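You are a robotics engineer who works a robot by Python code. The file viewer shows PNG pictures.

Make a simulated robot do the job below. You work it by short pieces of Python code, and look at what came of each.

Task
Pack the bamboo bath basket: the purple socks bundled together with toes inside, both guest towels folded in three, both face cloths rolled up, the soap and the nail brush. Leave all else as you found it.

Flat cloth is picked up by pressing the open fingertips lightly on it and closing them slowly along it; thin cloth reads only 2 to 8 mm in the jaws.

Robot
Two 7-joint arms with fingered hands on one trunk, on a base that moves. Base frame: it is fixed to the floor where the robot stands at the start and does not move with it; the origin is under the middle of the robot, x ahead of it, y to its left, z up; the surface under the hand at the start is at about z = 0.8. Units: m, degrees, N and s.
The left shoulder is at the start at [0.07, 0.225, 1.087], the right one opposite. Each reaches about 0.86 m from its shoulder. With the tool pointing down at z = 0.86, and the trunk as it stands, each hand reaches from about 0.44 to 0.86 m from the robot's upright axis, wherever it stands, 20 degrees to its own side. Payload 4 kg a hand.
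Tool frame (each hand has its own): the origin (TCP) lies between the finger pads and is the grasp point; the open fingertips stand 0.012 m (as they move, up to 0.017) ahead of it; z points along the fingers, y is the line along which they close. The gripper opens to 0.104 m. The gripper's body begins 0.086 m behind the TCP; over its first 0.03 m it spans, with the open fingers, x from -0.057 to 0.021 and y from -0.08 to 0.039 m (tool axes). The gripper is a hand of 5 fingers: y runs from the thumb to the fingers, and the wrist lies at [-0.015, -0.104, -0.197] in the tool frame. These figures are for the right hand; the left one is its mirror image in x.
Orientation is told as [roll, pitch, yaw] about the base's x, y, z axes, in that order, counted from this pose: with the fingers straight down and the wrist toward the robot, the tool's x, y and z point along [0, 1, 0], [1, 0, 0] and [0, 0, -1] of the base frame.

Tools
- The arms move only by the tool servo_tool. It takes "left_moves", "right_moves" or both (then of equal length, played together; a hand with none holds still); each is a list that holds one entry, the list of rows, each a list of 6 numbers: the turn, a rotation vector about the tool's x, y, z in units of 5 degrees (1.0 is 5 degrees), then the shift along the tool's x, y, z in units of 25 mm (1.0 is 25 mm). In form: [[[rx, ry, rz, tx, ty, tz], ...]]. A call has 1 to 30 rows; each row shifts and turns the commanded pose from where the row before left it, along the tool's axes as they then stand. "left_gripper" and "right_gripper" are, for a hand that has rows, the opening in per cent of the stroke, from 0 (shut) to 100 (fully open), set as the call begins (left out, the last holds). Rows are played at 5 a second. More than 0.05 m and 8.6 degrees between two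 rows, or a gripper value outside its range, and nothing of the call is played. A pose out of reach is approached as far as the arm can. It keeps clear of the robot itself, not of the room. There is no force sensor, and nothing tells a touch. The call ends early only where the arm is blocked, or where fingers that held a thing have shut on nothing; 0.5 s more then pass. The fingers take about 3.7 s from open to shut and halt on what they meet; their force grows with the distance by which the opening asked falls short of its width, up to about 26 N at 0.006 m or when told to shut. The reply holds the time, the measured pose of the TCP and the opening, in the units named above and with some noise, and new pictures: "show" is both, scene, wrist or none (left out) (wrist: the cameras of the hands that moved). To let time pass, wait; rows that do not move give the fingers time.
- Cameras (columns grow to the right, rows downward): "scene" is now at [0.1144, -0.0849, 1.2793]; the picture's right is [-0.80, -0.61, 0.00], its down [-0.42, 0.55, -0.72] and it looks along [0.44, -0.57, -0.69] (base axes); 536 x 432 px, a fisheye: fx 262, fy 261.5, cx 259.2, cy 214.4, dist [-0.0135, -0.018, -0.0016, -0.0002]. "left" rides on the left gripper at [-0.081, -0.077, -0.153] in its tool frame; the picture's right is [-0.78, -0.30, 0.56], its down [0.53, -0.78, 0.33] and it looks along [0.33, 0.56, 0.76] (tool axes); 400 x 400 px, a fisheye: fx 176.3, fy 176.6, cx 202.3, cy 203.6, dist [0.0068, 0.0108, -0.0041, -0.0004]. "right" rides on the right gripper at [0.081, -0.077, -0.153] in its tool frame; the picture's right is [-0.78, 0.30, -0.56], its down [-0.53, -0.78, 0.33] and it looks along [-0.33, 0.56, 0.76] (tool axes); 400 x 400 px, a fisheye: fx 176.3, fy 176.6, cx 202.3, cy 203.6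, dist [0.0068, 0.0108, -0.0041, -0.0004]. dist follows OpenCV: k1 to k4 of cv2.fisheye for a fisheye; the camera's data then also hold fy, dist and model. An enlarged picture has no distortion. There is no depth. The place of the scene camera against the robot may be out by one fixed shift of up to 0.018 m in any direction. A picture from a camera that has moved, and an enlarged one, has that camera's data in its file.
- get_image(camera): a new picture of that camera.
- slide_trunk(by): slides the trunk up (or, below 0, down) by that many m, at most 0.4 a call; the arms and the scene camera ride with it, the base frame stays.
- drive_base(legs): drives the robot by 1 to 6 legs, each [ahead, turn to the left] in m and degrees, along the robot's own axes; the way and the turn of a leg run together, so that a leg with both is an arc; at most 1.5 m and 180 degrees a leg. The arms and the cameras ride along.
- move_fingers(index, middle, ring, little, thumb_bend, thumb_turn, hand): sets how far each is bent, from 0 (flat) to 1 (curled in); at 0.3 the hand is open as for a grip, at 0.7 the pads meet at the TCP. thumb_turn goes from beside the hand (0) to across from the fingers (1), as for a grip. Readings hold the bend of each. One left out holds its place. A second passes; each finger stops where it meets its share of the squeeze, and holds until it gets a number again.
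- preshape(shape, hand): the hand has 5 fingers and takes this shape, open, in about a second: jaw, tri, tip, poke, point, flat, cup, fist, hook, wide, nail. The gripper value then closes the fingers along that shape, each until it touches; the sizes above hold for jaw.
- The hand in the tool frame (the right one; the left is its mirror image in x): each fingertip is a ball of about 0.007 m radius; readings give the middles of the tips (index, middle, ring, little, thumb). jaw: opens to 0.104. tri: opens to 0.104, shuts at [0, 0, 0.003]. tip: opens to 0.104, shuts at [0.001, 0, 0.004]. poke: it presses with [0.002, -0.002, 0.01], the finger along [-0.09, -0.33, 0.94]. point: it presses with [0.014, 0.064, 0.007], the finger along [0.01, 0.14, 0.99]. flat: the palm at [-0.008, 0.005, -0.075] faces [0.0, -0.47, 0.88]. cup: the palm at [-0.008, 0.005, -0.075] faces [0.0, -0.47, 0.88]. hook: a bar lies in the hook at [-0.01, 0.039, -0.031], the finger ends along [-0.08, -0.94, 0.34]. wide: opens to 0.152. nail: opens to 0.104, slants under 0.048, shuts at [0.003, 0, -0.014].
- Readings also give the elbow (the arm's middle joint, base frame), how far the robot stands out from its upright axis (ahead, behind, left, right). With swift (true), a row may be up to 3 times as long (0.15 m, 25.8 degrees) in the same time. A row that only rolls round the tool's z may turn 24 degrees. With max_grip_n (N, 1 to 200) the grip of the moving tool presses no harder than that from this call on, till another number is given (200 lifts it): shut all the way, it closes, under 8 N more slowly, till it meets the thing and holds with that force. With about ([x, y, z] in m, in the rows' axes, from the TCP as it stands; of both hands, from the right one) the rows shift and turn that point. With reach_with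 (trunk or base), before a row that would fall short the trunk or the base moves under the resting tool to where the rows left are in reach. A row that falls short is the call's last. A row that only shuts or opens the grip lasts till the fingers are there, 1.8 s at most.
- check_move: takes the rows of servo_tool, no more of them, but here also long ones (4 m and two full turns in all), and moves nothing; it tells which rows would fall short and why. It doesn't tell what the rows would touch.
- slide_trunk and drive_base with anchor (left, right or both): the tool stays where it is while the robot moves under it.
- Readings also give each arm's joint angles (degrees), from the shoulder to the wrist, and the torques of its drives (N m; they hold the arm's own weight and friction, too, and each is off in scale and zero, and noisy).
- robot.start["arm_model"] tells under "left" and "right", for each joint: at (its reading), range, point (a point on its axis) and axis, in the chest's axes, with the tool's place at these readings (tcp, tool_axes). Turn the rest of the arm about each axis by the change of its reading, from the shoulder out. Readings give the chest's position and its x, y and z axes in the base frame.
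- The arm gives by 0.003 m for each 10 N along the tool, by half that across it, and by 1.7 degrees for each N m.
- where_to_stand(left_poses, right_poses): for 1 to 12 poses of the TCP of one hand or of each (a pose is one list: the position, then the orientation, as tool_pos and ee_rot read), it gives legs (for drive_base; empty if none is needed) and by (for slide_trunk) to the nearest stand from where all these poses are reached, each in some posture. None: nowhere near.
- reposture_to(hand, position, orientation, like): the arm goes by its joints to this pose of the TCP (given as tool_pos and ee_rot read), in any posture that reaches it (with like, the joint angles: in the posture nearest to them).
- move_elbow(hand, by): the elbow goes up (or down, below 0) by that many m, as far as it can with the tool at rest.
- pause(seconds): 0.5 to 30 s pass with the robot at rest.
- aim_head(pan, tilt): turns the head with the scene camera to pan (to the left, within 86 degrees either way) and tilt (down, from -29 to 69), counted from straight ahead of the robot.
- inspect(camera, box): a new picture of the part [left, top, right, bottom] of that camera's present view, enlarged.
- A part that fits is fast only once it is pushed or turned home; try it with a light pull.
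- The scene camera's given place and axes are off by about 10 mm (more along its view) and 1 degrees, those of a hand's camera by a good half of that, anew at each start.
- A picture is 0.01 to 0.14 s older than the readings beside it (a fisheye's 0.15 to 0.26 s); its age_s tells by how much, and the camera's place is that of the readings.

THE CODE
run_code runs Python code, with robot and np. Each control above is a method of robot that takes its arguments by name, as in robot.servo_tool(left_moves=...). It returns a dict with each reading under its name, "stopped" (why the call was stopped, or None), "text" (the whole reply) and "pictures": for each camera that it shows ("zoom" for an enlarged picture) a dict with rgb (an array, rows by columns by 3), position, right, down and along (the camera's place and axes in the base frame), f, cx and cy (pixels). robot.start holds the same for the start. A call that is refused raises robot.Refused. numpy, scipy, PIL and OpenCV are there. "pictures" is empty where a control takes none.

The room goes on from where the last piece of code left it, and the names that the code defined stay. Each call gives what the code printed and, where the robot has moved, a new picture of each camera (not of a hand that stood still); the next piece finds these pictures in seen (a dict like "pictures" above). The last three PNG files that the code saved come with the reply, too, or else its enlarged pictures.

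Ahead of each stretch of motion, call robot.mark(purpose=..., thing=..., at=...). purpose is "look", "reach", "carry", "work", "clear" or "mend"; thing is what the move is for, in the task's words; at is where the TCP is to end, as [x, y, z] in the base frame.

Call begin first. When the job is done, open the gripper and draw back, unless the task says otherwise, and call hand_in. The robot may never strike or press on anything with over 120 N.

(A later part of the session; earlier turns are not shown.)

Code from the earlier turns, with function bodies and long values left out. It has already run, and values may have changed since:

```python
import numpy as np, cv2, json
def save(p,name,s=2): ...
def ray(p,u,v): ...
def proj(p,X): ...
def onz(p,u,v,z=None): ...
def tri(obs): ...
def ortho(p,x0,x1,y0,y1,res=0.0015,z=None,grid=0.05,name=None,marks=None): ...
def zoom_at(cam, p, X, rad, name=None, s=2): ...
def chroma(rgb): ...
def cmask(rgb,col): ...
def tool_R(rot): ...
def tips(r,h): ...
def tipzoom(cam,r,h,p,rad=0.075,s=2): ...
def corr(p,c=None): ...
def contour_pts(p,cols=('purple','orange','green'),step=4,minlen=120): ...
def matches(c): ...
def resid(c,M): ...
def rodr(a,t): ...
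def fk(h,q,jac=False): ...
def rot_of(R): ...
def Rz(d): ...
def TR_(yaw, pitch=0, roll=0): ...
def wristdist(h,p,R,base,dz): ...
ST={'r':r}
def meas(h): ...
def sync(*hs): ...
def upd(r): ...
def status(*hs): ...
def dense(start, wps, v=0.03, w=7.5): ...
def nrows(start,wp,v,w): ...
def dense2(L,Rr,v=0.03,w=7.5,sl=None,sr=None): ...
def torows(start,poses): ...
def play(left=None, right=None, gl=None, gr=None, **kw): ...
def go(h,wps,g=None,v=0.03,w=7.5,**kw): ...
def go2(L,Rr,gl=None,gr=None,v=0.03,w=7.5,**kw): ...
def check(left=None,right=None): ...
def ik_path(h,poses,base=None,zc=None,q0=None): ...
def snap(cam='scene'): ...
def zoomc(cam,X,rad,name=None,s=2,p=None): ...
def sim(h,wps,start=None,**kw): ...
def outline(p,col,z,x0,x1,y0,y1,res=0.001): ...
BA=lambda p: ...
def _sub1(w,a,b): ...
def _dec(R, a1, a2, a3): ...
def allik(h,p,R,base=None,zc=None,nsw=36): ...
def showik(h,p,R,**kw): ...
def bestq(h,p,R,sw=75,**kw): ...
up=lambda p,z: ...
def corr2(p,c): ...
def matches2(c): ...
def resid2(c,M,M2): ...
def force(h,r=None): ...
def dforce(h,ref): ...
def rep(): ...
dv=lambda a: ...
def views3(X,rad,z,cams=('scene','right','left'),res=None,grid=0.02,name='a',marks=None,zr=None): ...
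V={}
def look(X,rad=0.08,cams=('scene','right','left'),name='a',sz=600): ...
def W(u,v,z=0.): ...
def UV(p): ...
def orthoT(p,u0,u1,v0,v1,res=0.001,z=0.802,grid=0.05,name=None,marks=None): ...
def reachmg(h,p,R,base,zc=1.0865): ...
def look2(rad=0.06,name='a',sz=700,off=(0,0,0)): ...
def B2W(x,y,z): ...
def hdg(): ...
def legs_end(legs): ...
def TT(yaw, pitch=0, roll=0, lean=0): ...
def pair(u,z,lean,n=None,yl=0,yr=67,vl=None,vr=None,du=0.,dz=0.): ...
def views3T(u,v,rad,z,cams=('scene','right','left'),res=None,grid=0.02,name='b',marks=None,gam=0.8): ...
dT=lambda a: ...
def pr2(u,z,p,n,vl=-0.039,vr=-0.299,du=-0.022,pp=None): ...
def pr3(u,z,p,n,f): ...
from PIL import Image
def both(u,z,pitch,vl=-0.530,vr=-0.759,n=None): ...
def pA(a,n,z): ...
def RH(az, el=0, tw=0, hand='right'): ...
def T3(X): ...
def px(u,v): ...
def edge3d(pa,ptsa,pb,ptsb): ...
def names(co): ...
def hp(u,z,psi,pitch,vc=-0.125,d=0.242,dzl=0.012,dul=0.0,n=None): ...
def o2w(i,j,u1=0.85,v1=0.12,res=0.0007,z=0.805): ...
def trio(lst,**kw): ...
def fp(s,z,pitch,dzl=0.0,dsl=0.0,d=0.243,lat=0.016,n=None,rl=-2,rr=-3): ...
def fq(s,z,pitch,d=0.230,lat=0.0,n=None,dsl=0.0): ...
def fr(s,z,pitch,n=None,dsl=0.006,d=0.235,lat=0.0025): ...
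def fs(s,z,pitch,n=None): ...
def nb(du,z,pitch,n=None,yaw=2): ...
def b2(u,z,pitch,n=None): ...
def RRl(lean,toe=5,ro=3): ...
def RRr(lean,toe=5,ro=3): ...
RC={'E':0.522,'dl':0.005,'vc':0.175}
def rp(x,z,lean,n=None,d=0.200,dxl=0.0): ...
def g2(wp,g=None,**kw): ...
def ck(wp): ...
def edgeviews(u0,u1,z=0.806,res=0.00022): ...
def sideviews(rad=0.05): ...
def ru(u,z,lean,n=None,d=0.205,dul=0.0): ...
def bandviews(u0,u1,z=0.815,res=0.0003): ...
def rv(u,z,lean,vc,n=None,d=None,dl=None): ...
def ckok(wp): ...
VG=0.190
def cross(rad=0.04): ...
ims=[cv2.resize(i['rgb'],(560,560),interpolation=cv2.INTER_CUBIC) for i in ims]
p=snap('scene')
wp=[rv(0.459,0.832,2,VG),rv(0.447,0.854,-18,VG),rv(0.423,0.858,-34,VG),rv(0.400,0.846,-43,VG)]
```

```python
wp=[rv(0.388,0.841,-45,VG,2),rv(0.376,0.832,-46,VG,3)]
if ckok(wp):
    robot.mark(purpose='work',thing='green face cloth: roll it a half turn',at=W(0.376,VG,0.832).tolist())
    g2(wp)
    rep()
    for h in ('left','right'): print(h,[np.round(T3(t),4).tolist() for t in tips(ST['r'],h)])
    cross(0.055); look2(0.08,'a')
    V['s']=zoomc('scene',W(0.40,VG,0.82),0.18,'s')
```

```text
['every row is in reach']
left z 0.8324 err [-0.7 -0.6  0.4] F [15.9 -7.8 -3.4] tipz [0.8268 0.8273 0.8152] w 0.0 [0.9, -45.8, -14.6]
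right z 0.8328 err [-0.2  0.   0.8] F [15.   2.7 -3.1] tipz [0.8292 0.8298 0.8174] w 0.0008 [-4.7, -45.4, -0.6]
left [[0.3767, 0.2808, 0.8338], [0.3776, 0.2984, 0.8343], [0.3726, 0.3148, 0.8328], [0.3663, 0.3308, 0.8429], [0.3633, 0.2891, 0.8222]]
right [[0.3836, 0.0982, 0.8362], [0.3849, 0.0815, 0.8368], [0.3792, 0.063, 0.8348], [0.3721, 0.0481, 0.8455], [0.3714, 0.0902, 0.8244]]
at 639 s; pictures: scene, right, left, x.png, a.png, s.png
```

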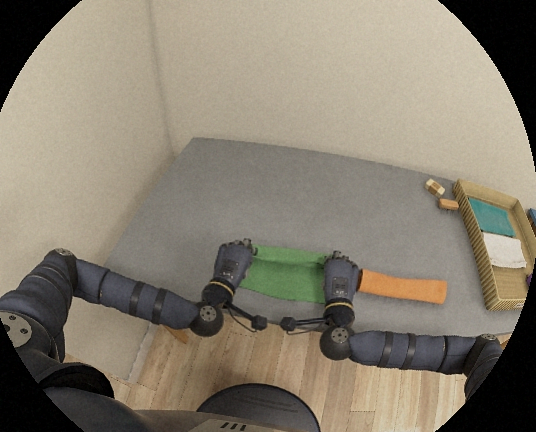

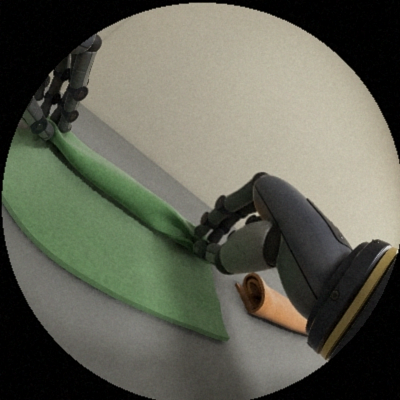

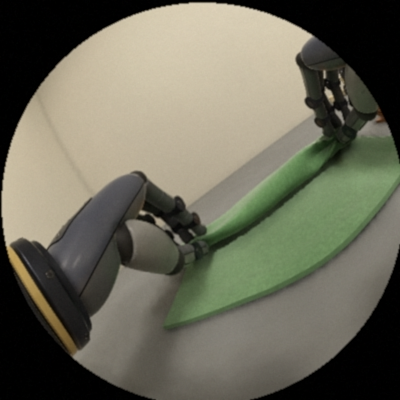

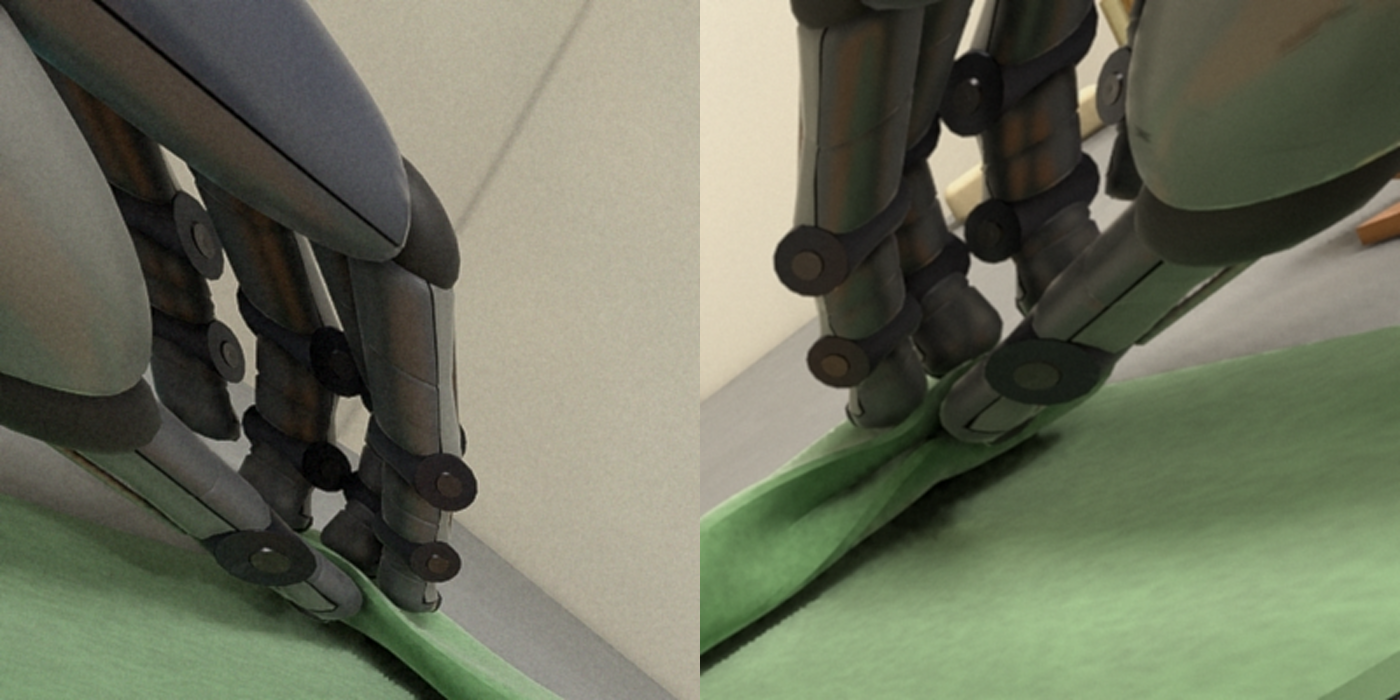

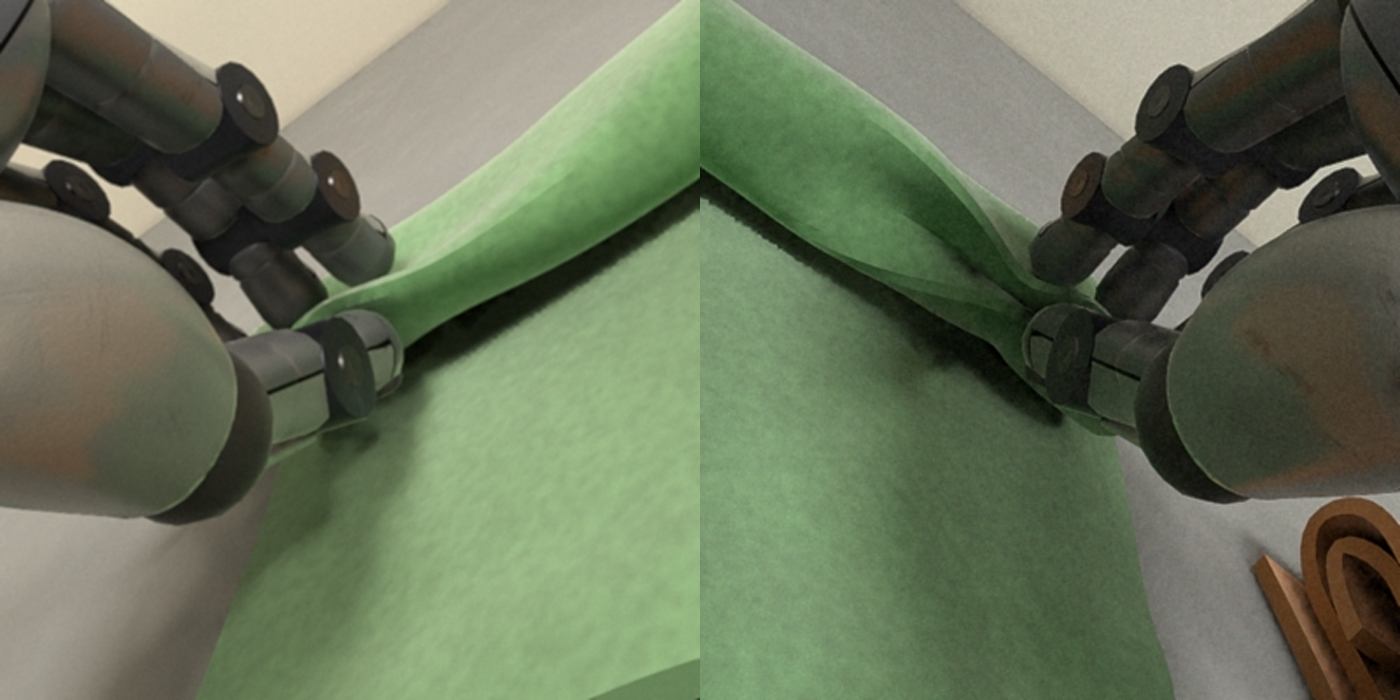

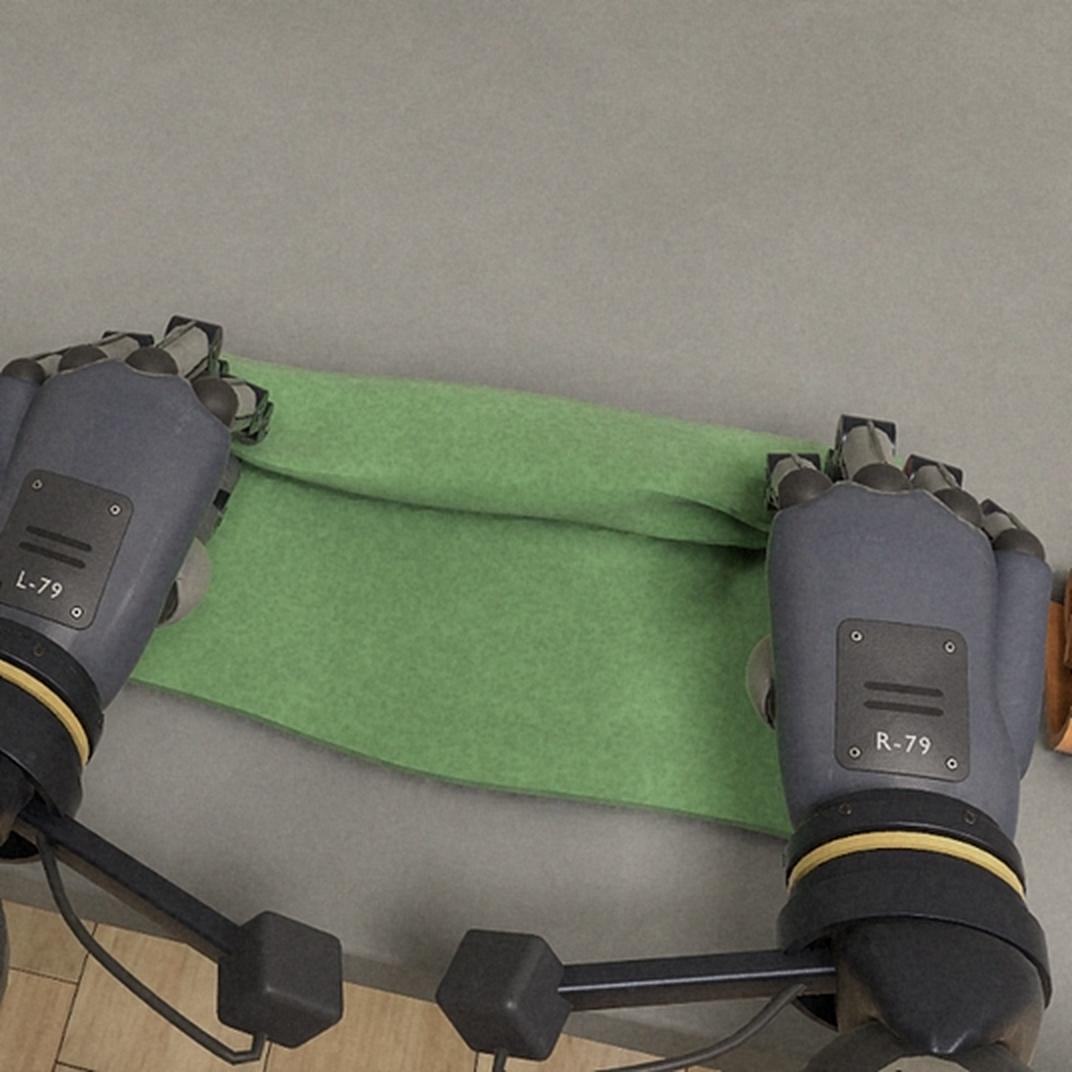

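```python
robot.mark(purpose='clear',thing='green face cloth roll',at=W(0.366,VG,0.8235).tolist())
g2([rv(0.374,0.828,-36,VG,2),rv(0.366,0.8235,-8,VG,5),rv(0.366,0.8235,-8,VG,1)],g=0.025)
rep()
cross(0.055); look2(0.08,'a'); bandviews(0.26,0.46,z=0.814)
```

```text
left z 0.824 err [-0.7 -0.6  0.5] F [ 6.5 -3.4  1.6] tipz [0.8165 0.8149 0.8103] w 0.0246 [-3.5, -7.9, -12.4]
right z 0.824 err [-0.   0.3  0.5] F [ 8.   1.9 -0.8] tipz [0.8157 0.8157 0.8112] w 0.0218 [-0.5, -8.0, -2.6]
at 641 s; pictures: scene, right, left, x.png, a.png, bv.png
```

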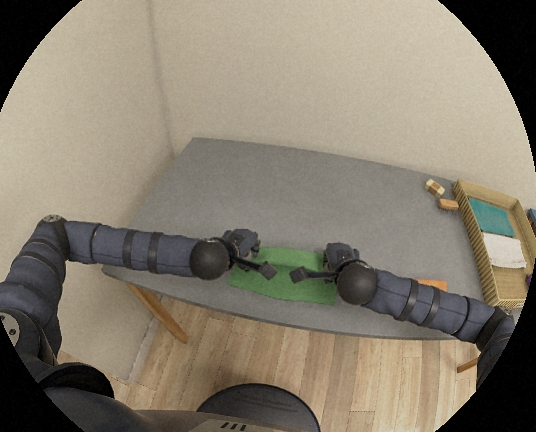

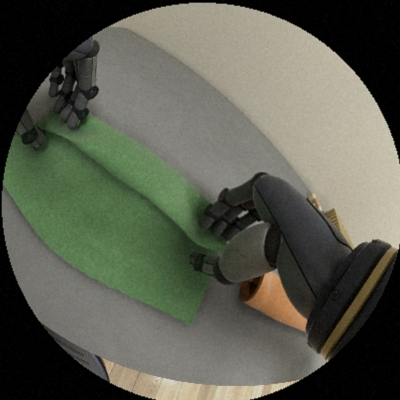

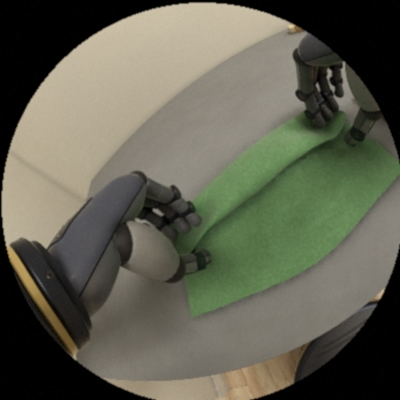

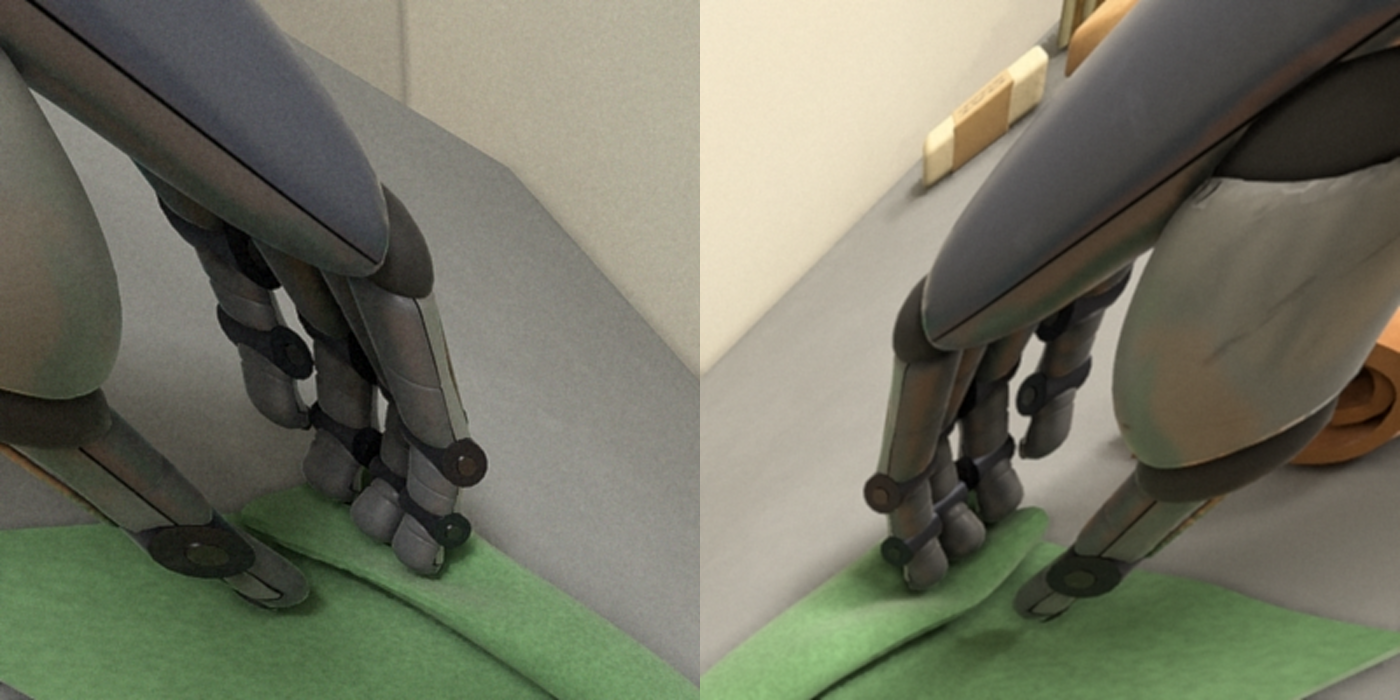

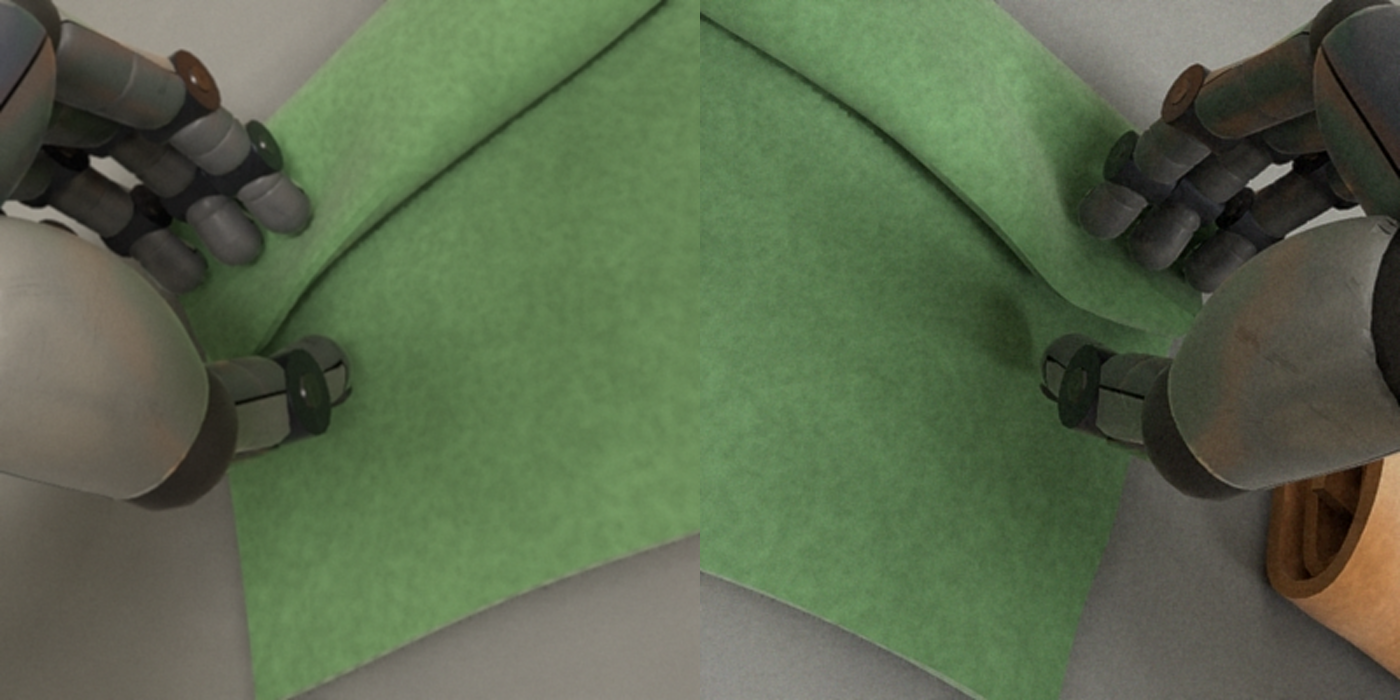

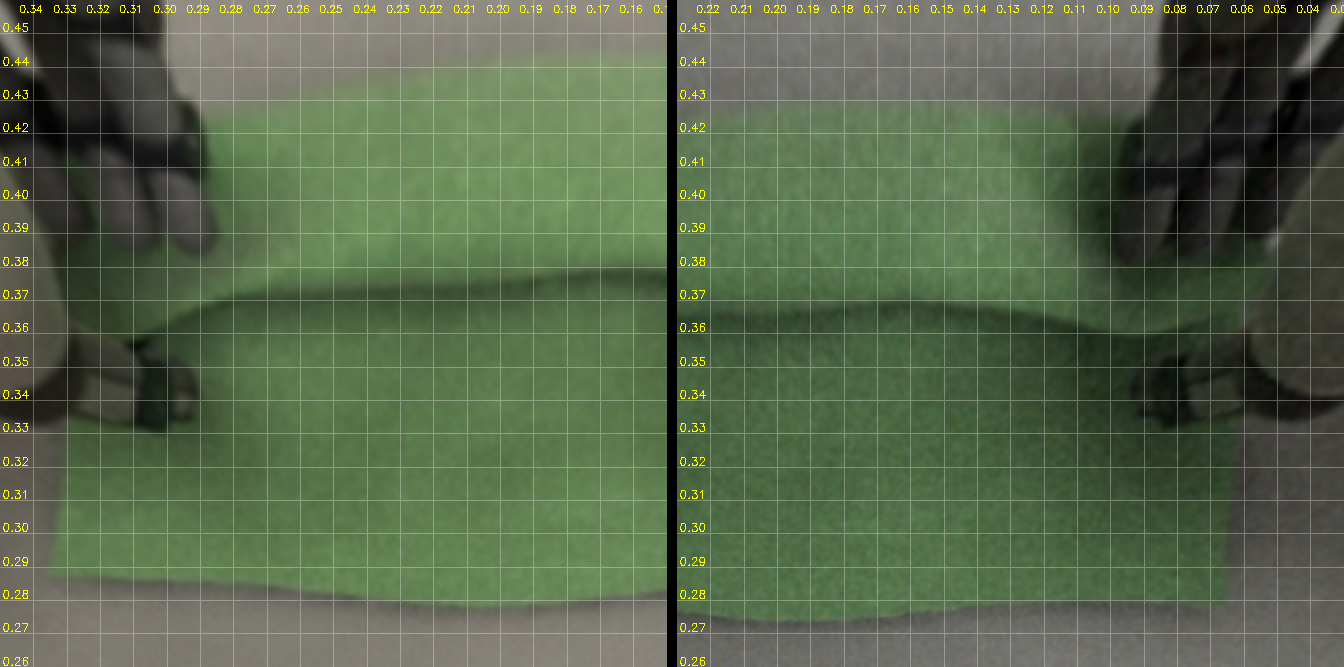

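```python
RC['dl']=-0.003
robot.mark(purpose='reach',thing='green face cloth roll',at=W(0.404,VG,0.852).tolist())
g2([rv(0.366,0.842,-5,VG,2),rv(0.382,0.855,3,VG,2),rv(0.404,0.852,10,VG,2)],g=0.038)
ref={h:force(h)[1] for h in ('left','right')}
for h in ('left','right'): print(h,[np.round(T3(t),4).tolist() for t in tips(ST['r'],h)])
look2(0.09,'a',off=(0,0,-0.02)); bandviews(0.26,0.46,z=0.815)
V['s']=zoomc('scene',W(0.38,VG,0.82),0.18,'s')
```

```text
left [[0.4249, 0.2807, 0.8445], [0.4265, 0.2972, 0.8426], [0.4286, 0.3124, 0.844], [0.4326, 0.3291, 0.8558], [0.3728, 0.2909, 0.8539]]
right [[0.4277, 0.0984, 0.8433], [0.4297, 0.0822, 0.8438], [0.432, 0.0657, 0.8475], [0.438, 0.0504, 0.8587], [0.3788, 0.0889, 0.8536]]
at 643 s; pictures: scene, right, left, a.png, bv.png, s.png
```

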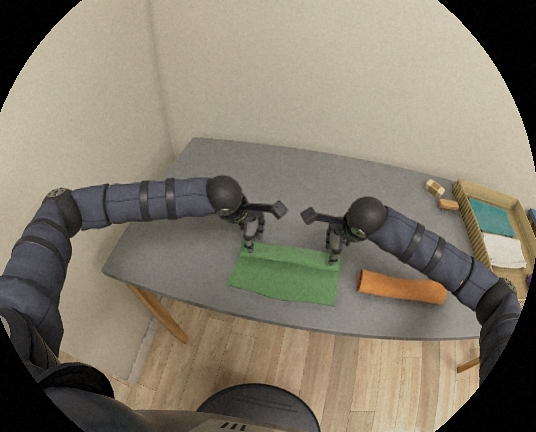

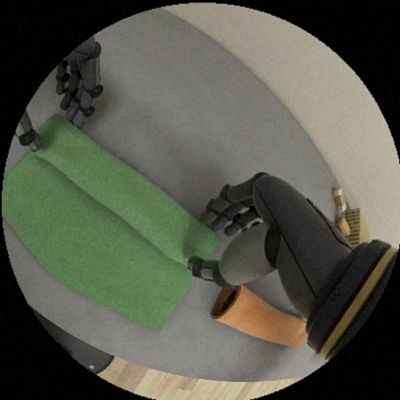

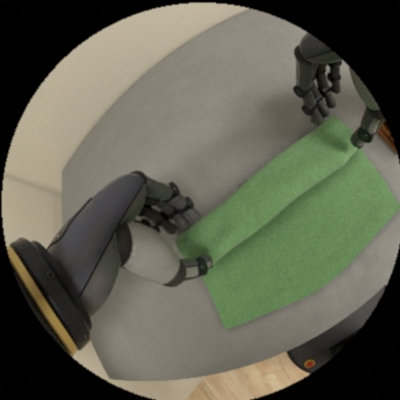

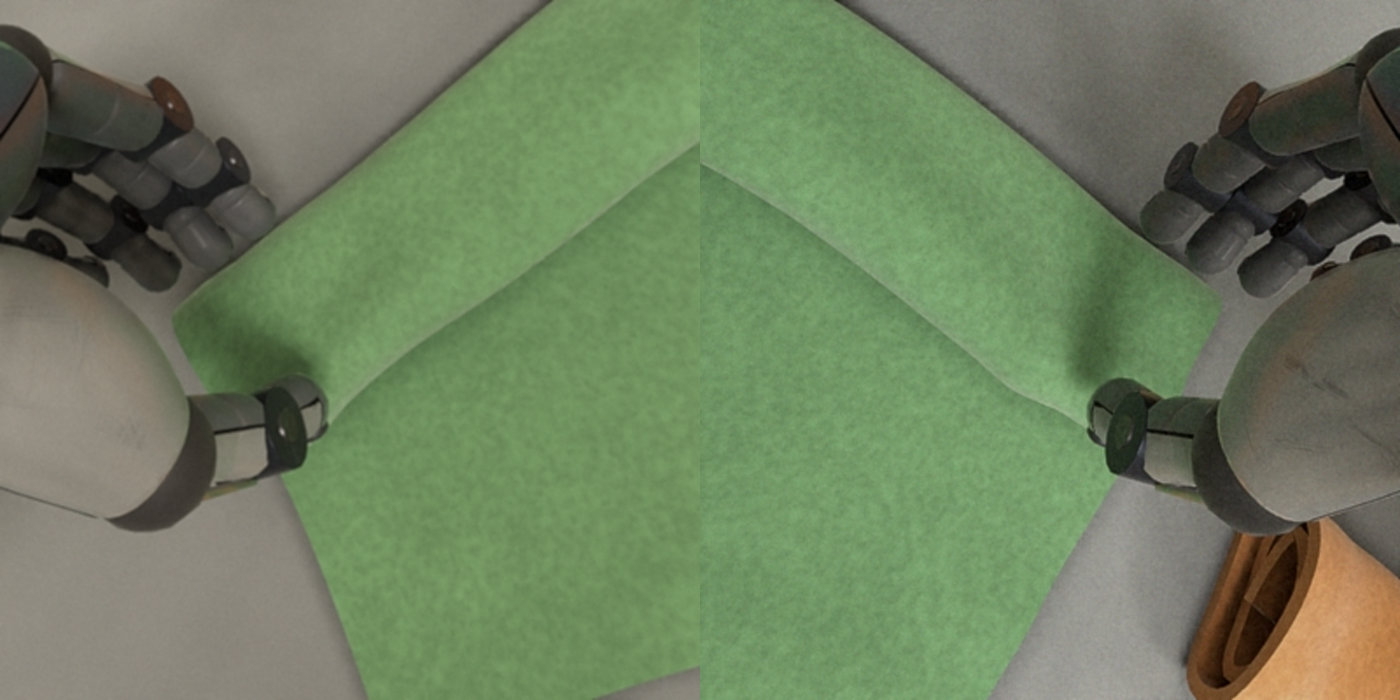

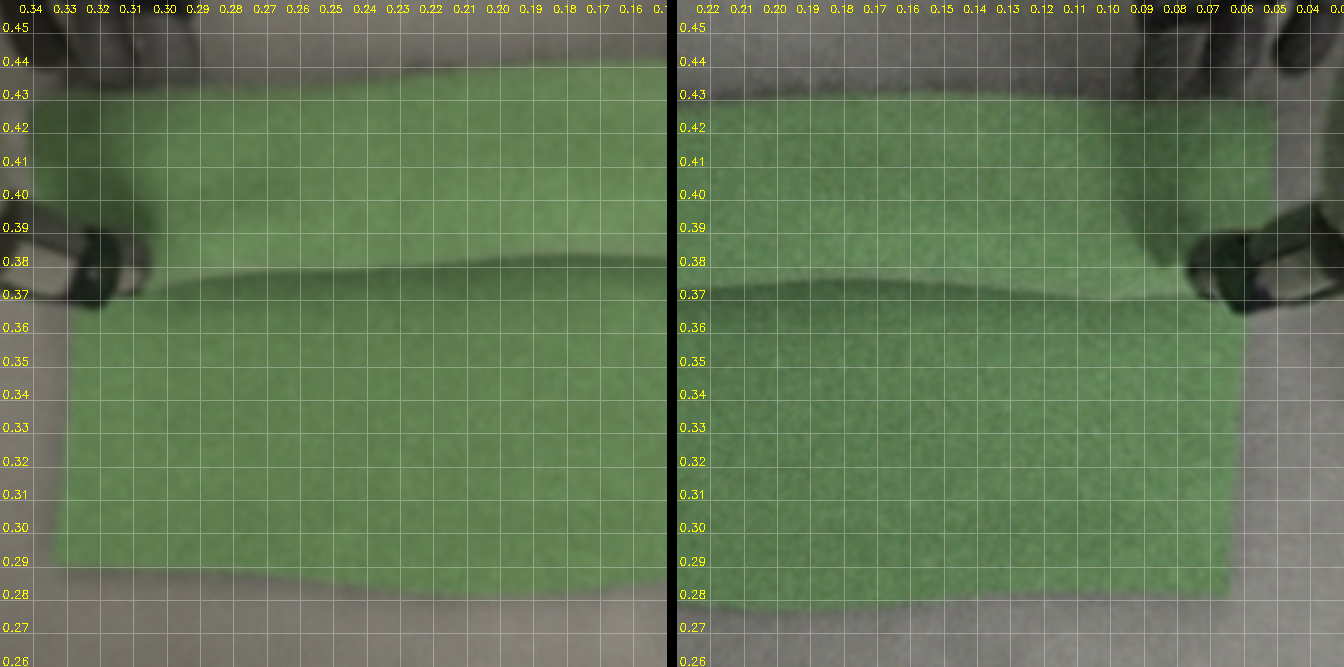

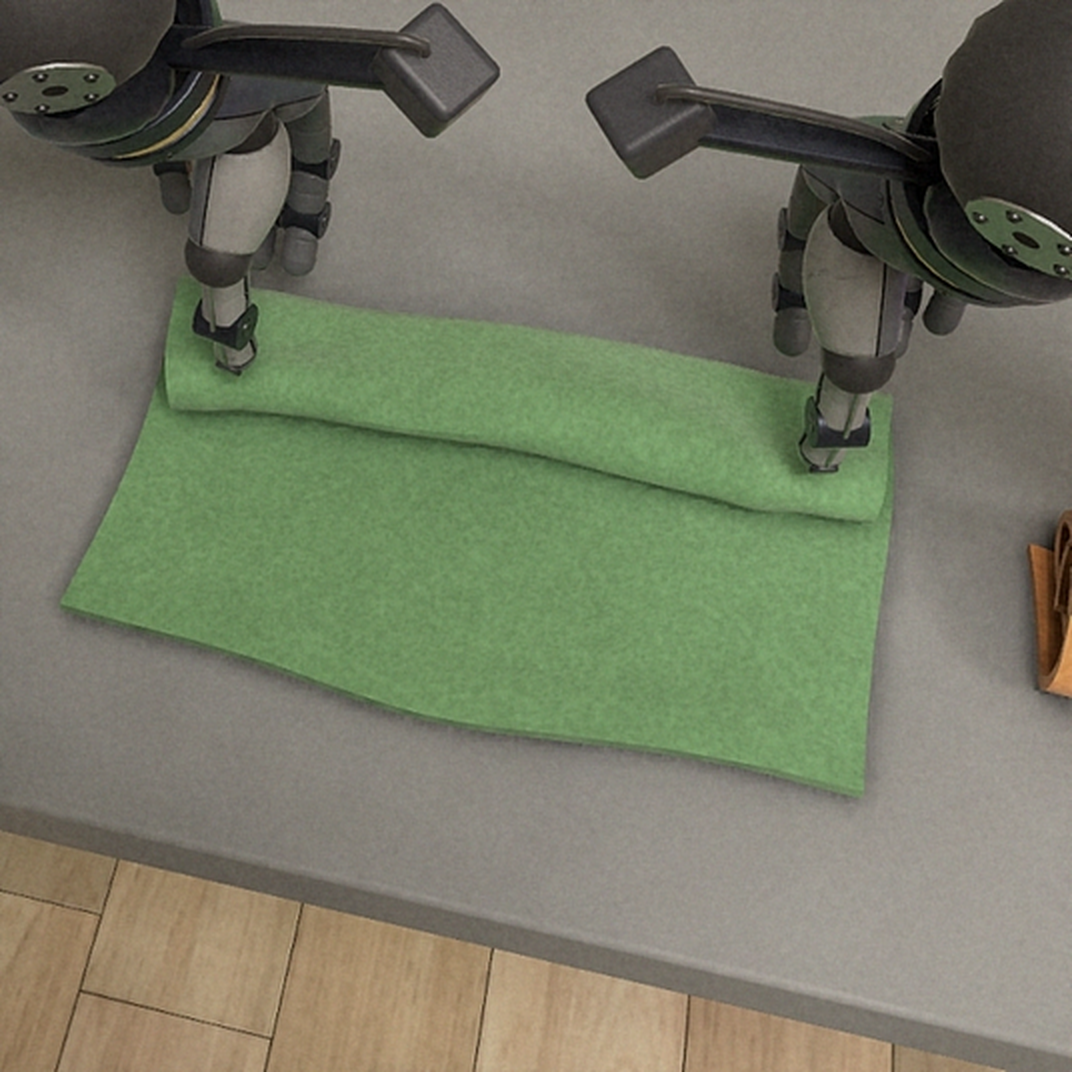

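```python
RC['dl']=-0.002
robot.mark(purpose='reach',thing='green face cloth roll',at=W(0.415,VG,0.8135).tolist())
g2([rv(0.415,0.842,7,VG,2),rv(0.415,0.824,6,VG,2),rv(0.415,0.8135,6,VG,2)],g=0.044)
rep()
for h in ('left','right'): print(h,[np.round(T3(t),4).tolist() for t in tips(ST['r'],h)])
cross(0.05)
```

```text
left z 0.8164 err [-0.7 -0.9  2.9] F [ 1.3 -0.2  3.4] tipz [0.8019 0.8016 0.8093] w 0.0429 [-4.8, 6.1, -12.9]
right z 0.8162 err [-0.5  0.7  2.7] F [1.1 0.4 2. ] tipz [0.8019 0.8024 0.8091] w 0.0425 [0.9, 6.3, -2.4]
left [[0.4405, 0.2796, 0.8089], [0.4406, 0.2962, 0.8086], [0.4427, 0.3118, 0.8107], [0.4475, 0.3274, 0.8215], [0.3824, 0.2911, 0.8163]]
right [[0.4417, 0.1004, 0.8089], [0.4437, 0.083, 0.8094], [0.4459, 0.0663, 0.8126], [0.4499, 0.0519, 0.8238], [0.3838, 0.0873, 0.8161]]
at 644 s; pictures: scene, right, left, x.png
```

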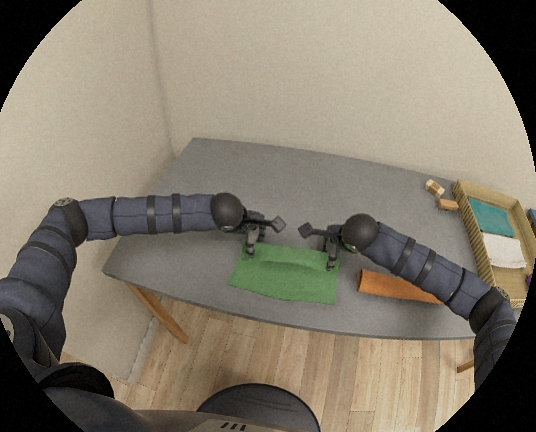

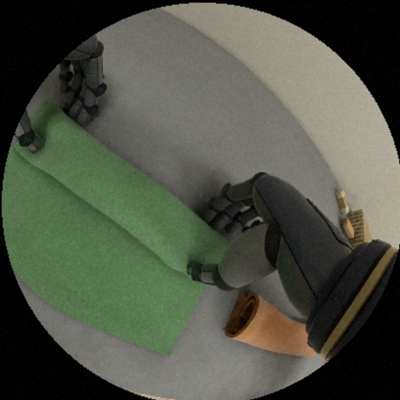

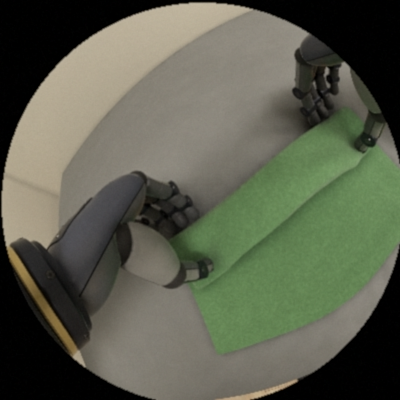

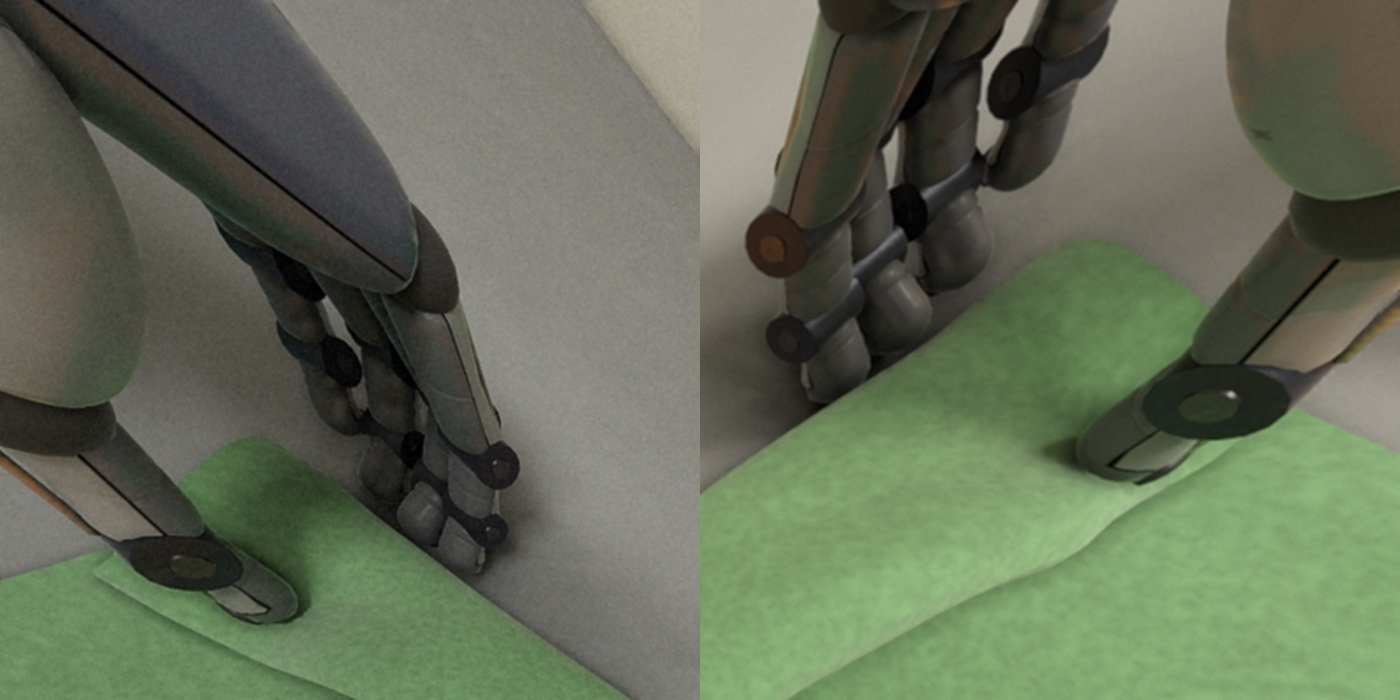

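```python
robot.mark(purpose='work',thing='green face cloth: grip the roll',at=W(0.400,VG,0.8138).tolist())
g2([rv(0.400,0.8138,11,VG,6),rv(0.400,0.8138,11,VG,2)],g=0.014)
rep()
for h in ('left','right'): print(h,[np.round(T3(t),4).tolist() for t in tips(ST['r'],h)])
cross(0.05); look2(0.07,'a')
V['s']=zoomc('scene',W(0.38,VG,0.82),0.18,'s')
```

```text
left z 0.8163 err [ 0.2 -1.2  2.5] F [ 1.4 -0.4  4.7] tipz [0.8034 0.8031 0.8091] w 0.0094 [-5.0, 10.8, -12.6]
right z 0.8168 err [0.1 0.4 3. ] F [0.8 0.3 3.3] tipz [0.8031 0.804  0.8103] w 0.0097 [1.2, 10.8, -2.4]
left [[0.4071, 0.2809, 0.8104], [0.408, 0.2976, 0.8101], [0.4045, 0.3148, 0.8125], [0.4093, 0.3311, 0.8237], [0.3873, 0.2881, 0.8161]]
right [[0.4098, 0.0988, 0.8101], [0.4099, 0.0814, 0.811], [0.4063, 0.0637, 0.8148], [0.4119, 0.0487, 0.8271], [0.3824, 0.0902, 0.8173]]
at 646 s; pictures: scene, right, left, x.png, a.png, s.png
```

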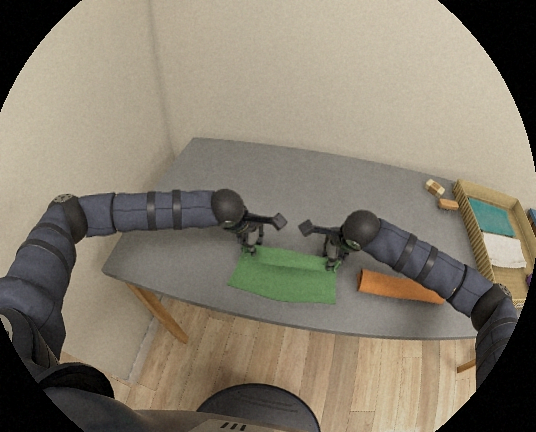

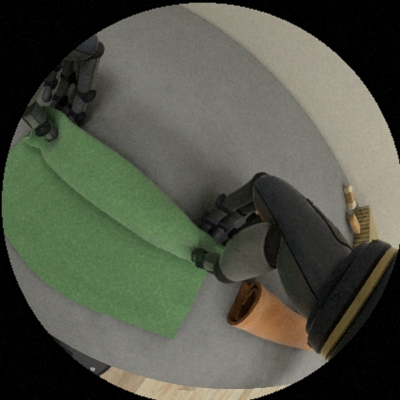

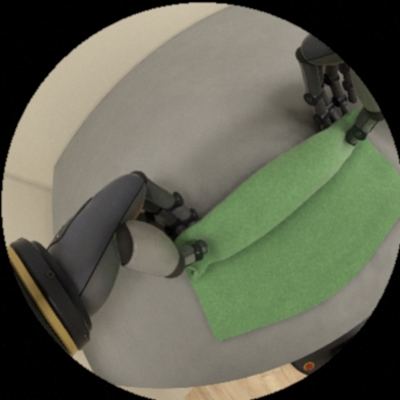

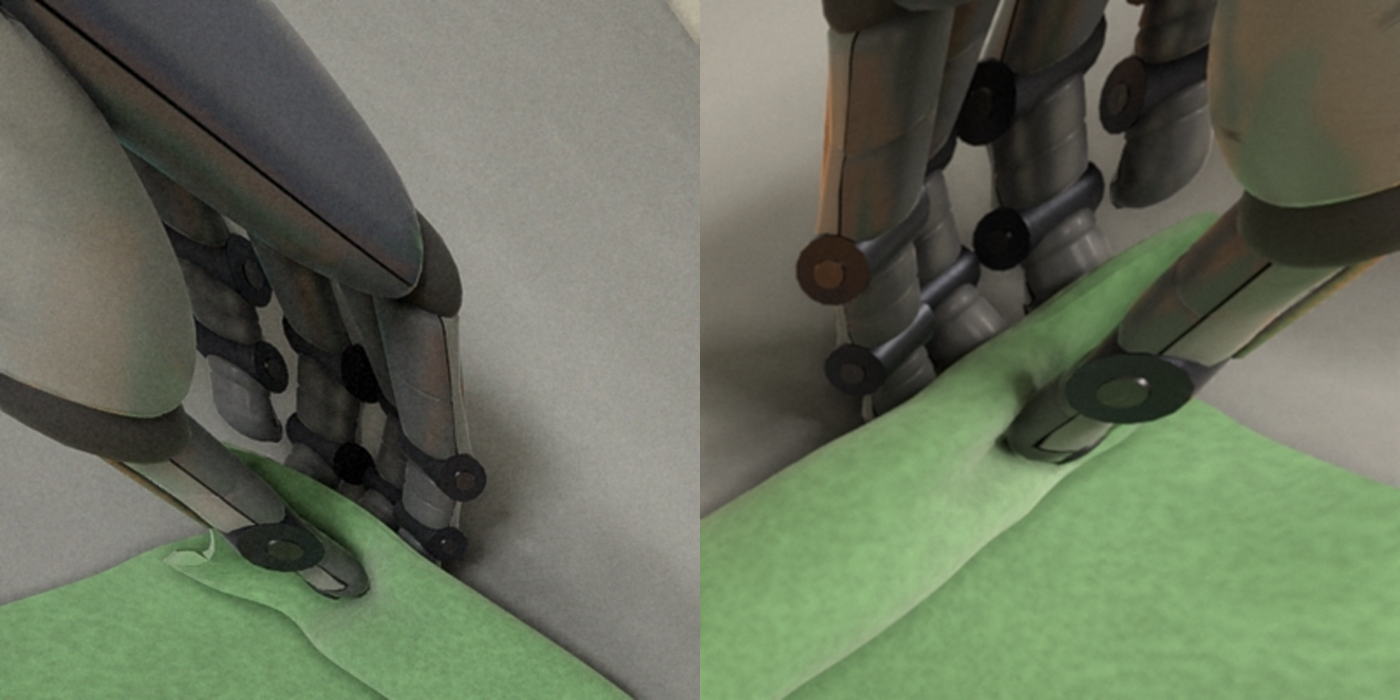

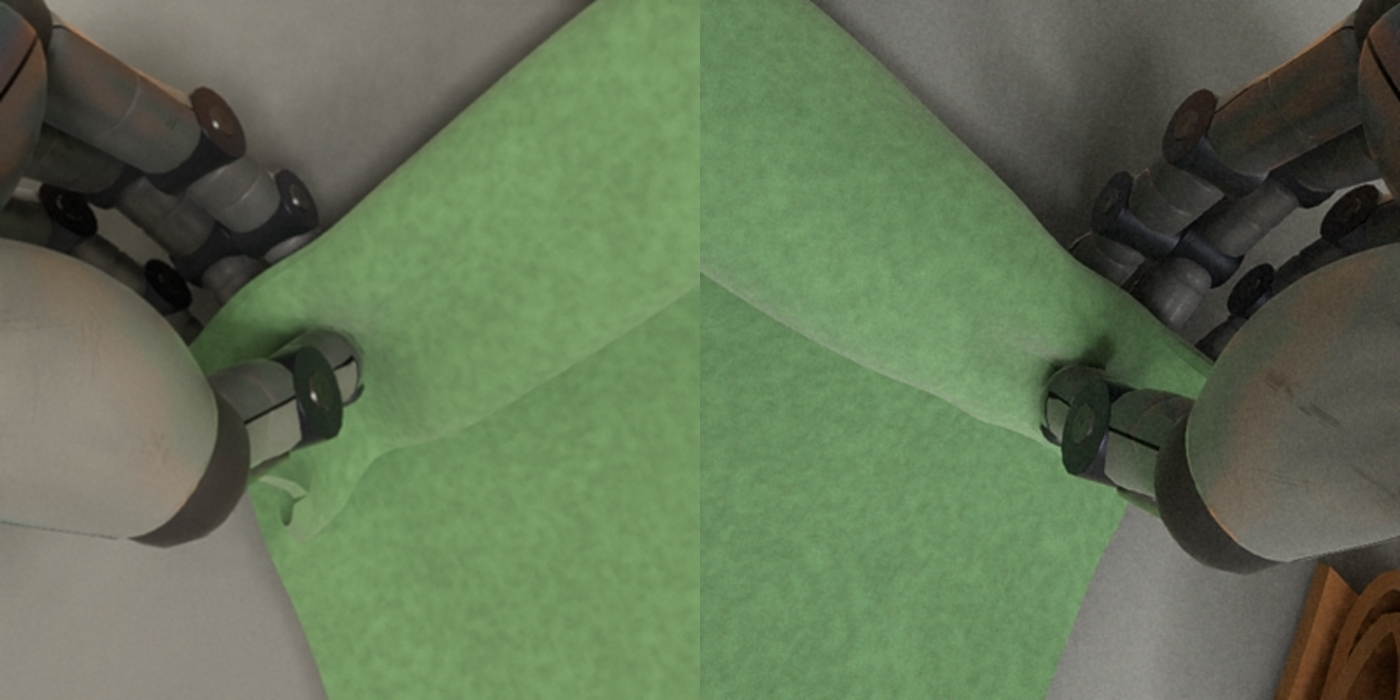

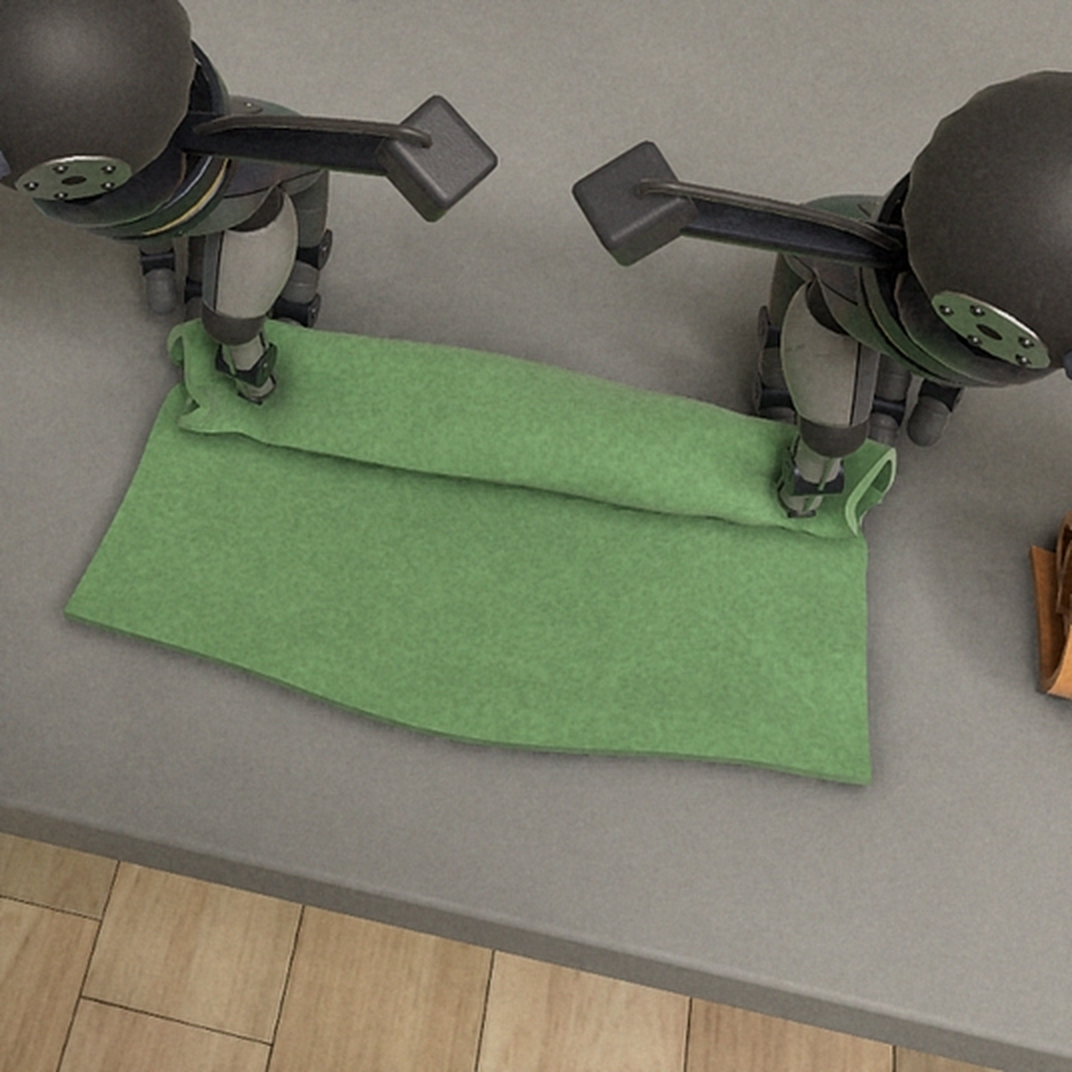

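```python
wp=[rv(0.397,0.830,-4,VG),rv(0.386,0.844,-22,VG),rv(0.367,0.846,-38,VG),rv(0.349,0.836,-46,VG)]
if ckok(wp):
    robot.mark(purpose='work',thing='green face cloth: roll it on',at=W(0.349,VG,0.836).tolist())
    g2(wp,v=0.012,w=6.5)
    rep()
    for h in ('left','right'): print(h,[np.round(T3(t),4).tolist() for t in tips(ST['r'],h)])
    cross(0.06); look2(0.08,'a')
    V['s']=zoomc('scene',W(0.36,VG,0.82),0.18,'s')
```

```text
['every row is in reach']
left z 0.836 err [-1.2 -1.2  0. ] F [15.9 -9.4 -4.4] tipz [0.8339 0.8336 0.8171] w 0.0062 [0.9, -45.5, -14.7]
right z 0.8364 err [0.  0.6 0.4] F [12.7  2.5 -2.5] tipz [0.8309 0.8339 0.8143] w 0.0043 [-4.6, -45.6, -0.7]
left [[0.3552, 0.2811, 0.8409], [0.3563, 0.2976, 0.8406], [0.3504, 0.3153, 0.8395], [0.3454, 0.331, 0.8487], [0.3387, 0.2891, 0.8241]]
right [[0.3575, 0.0993, 0.8379], [0.3587, 0.082, 0.8409], [0.3515, 0.0652, 0.8387], [0.3449, 0.05, 0.8486], [0.3406, 0.0901, 0.8213]]
at 649 s; pictures: scene, right, left, x.png, a.png, s.png
```

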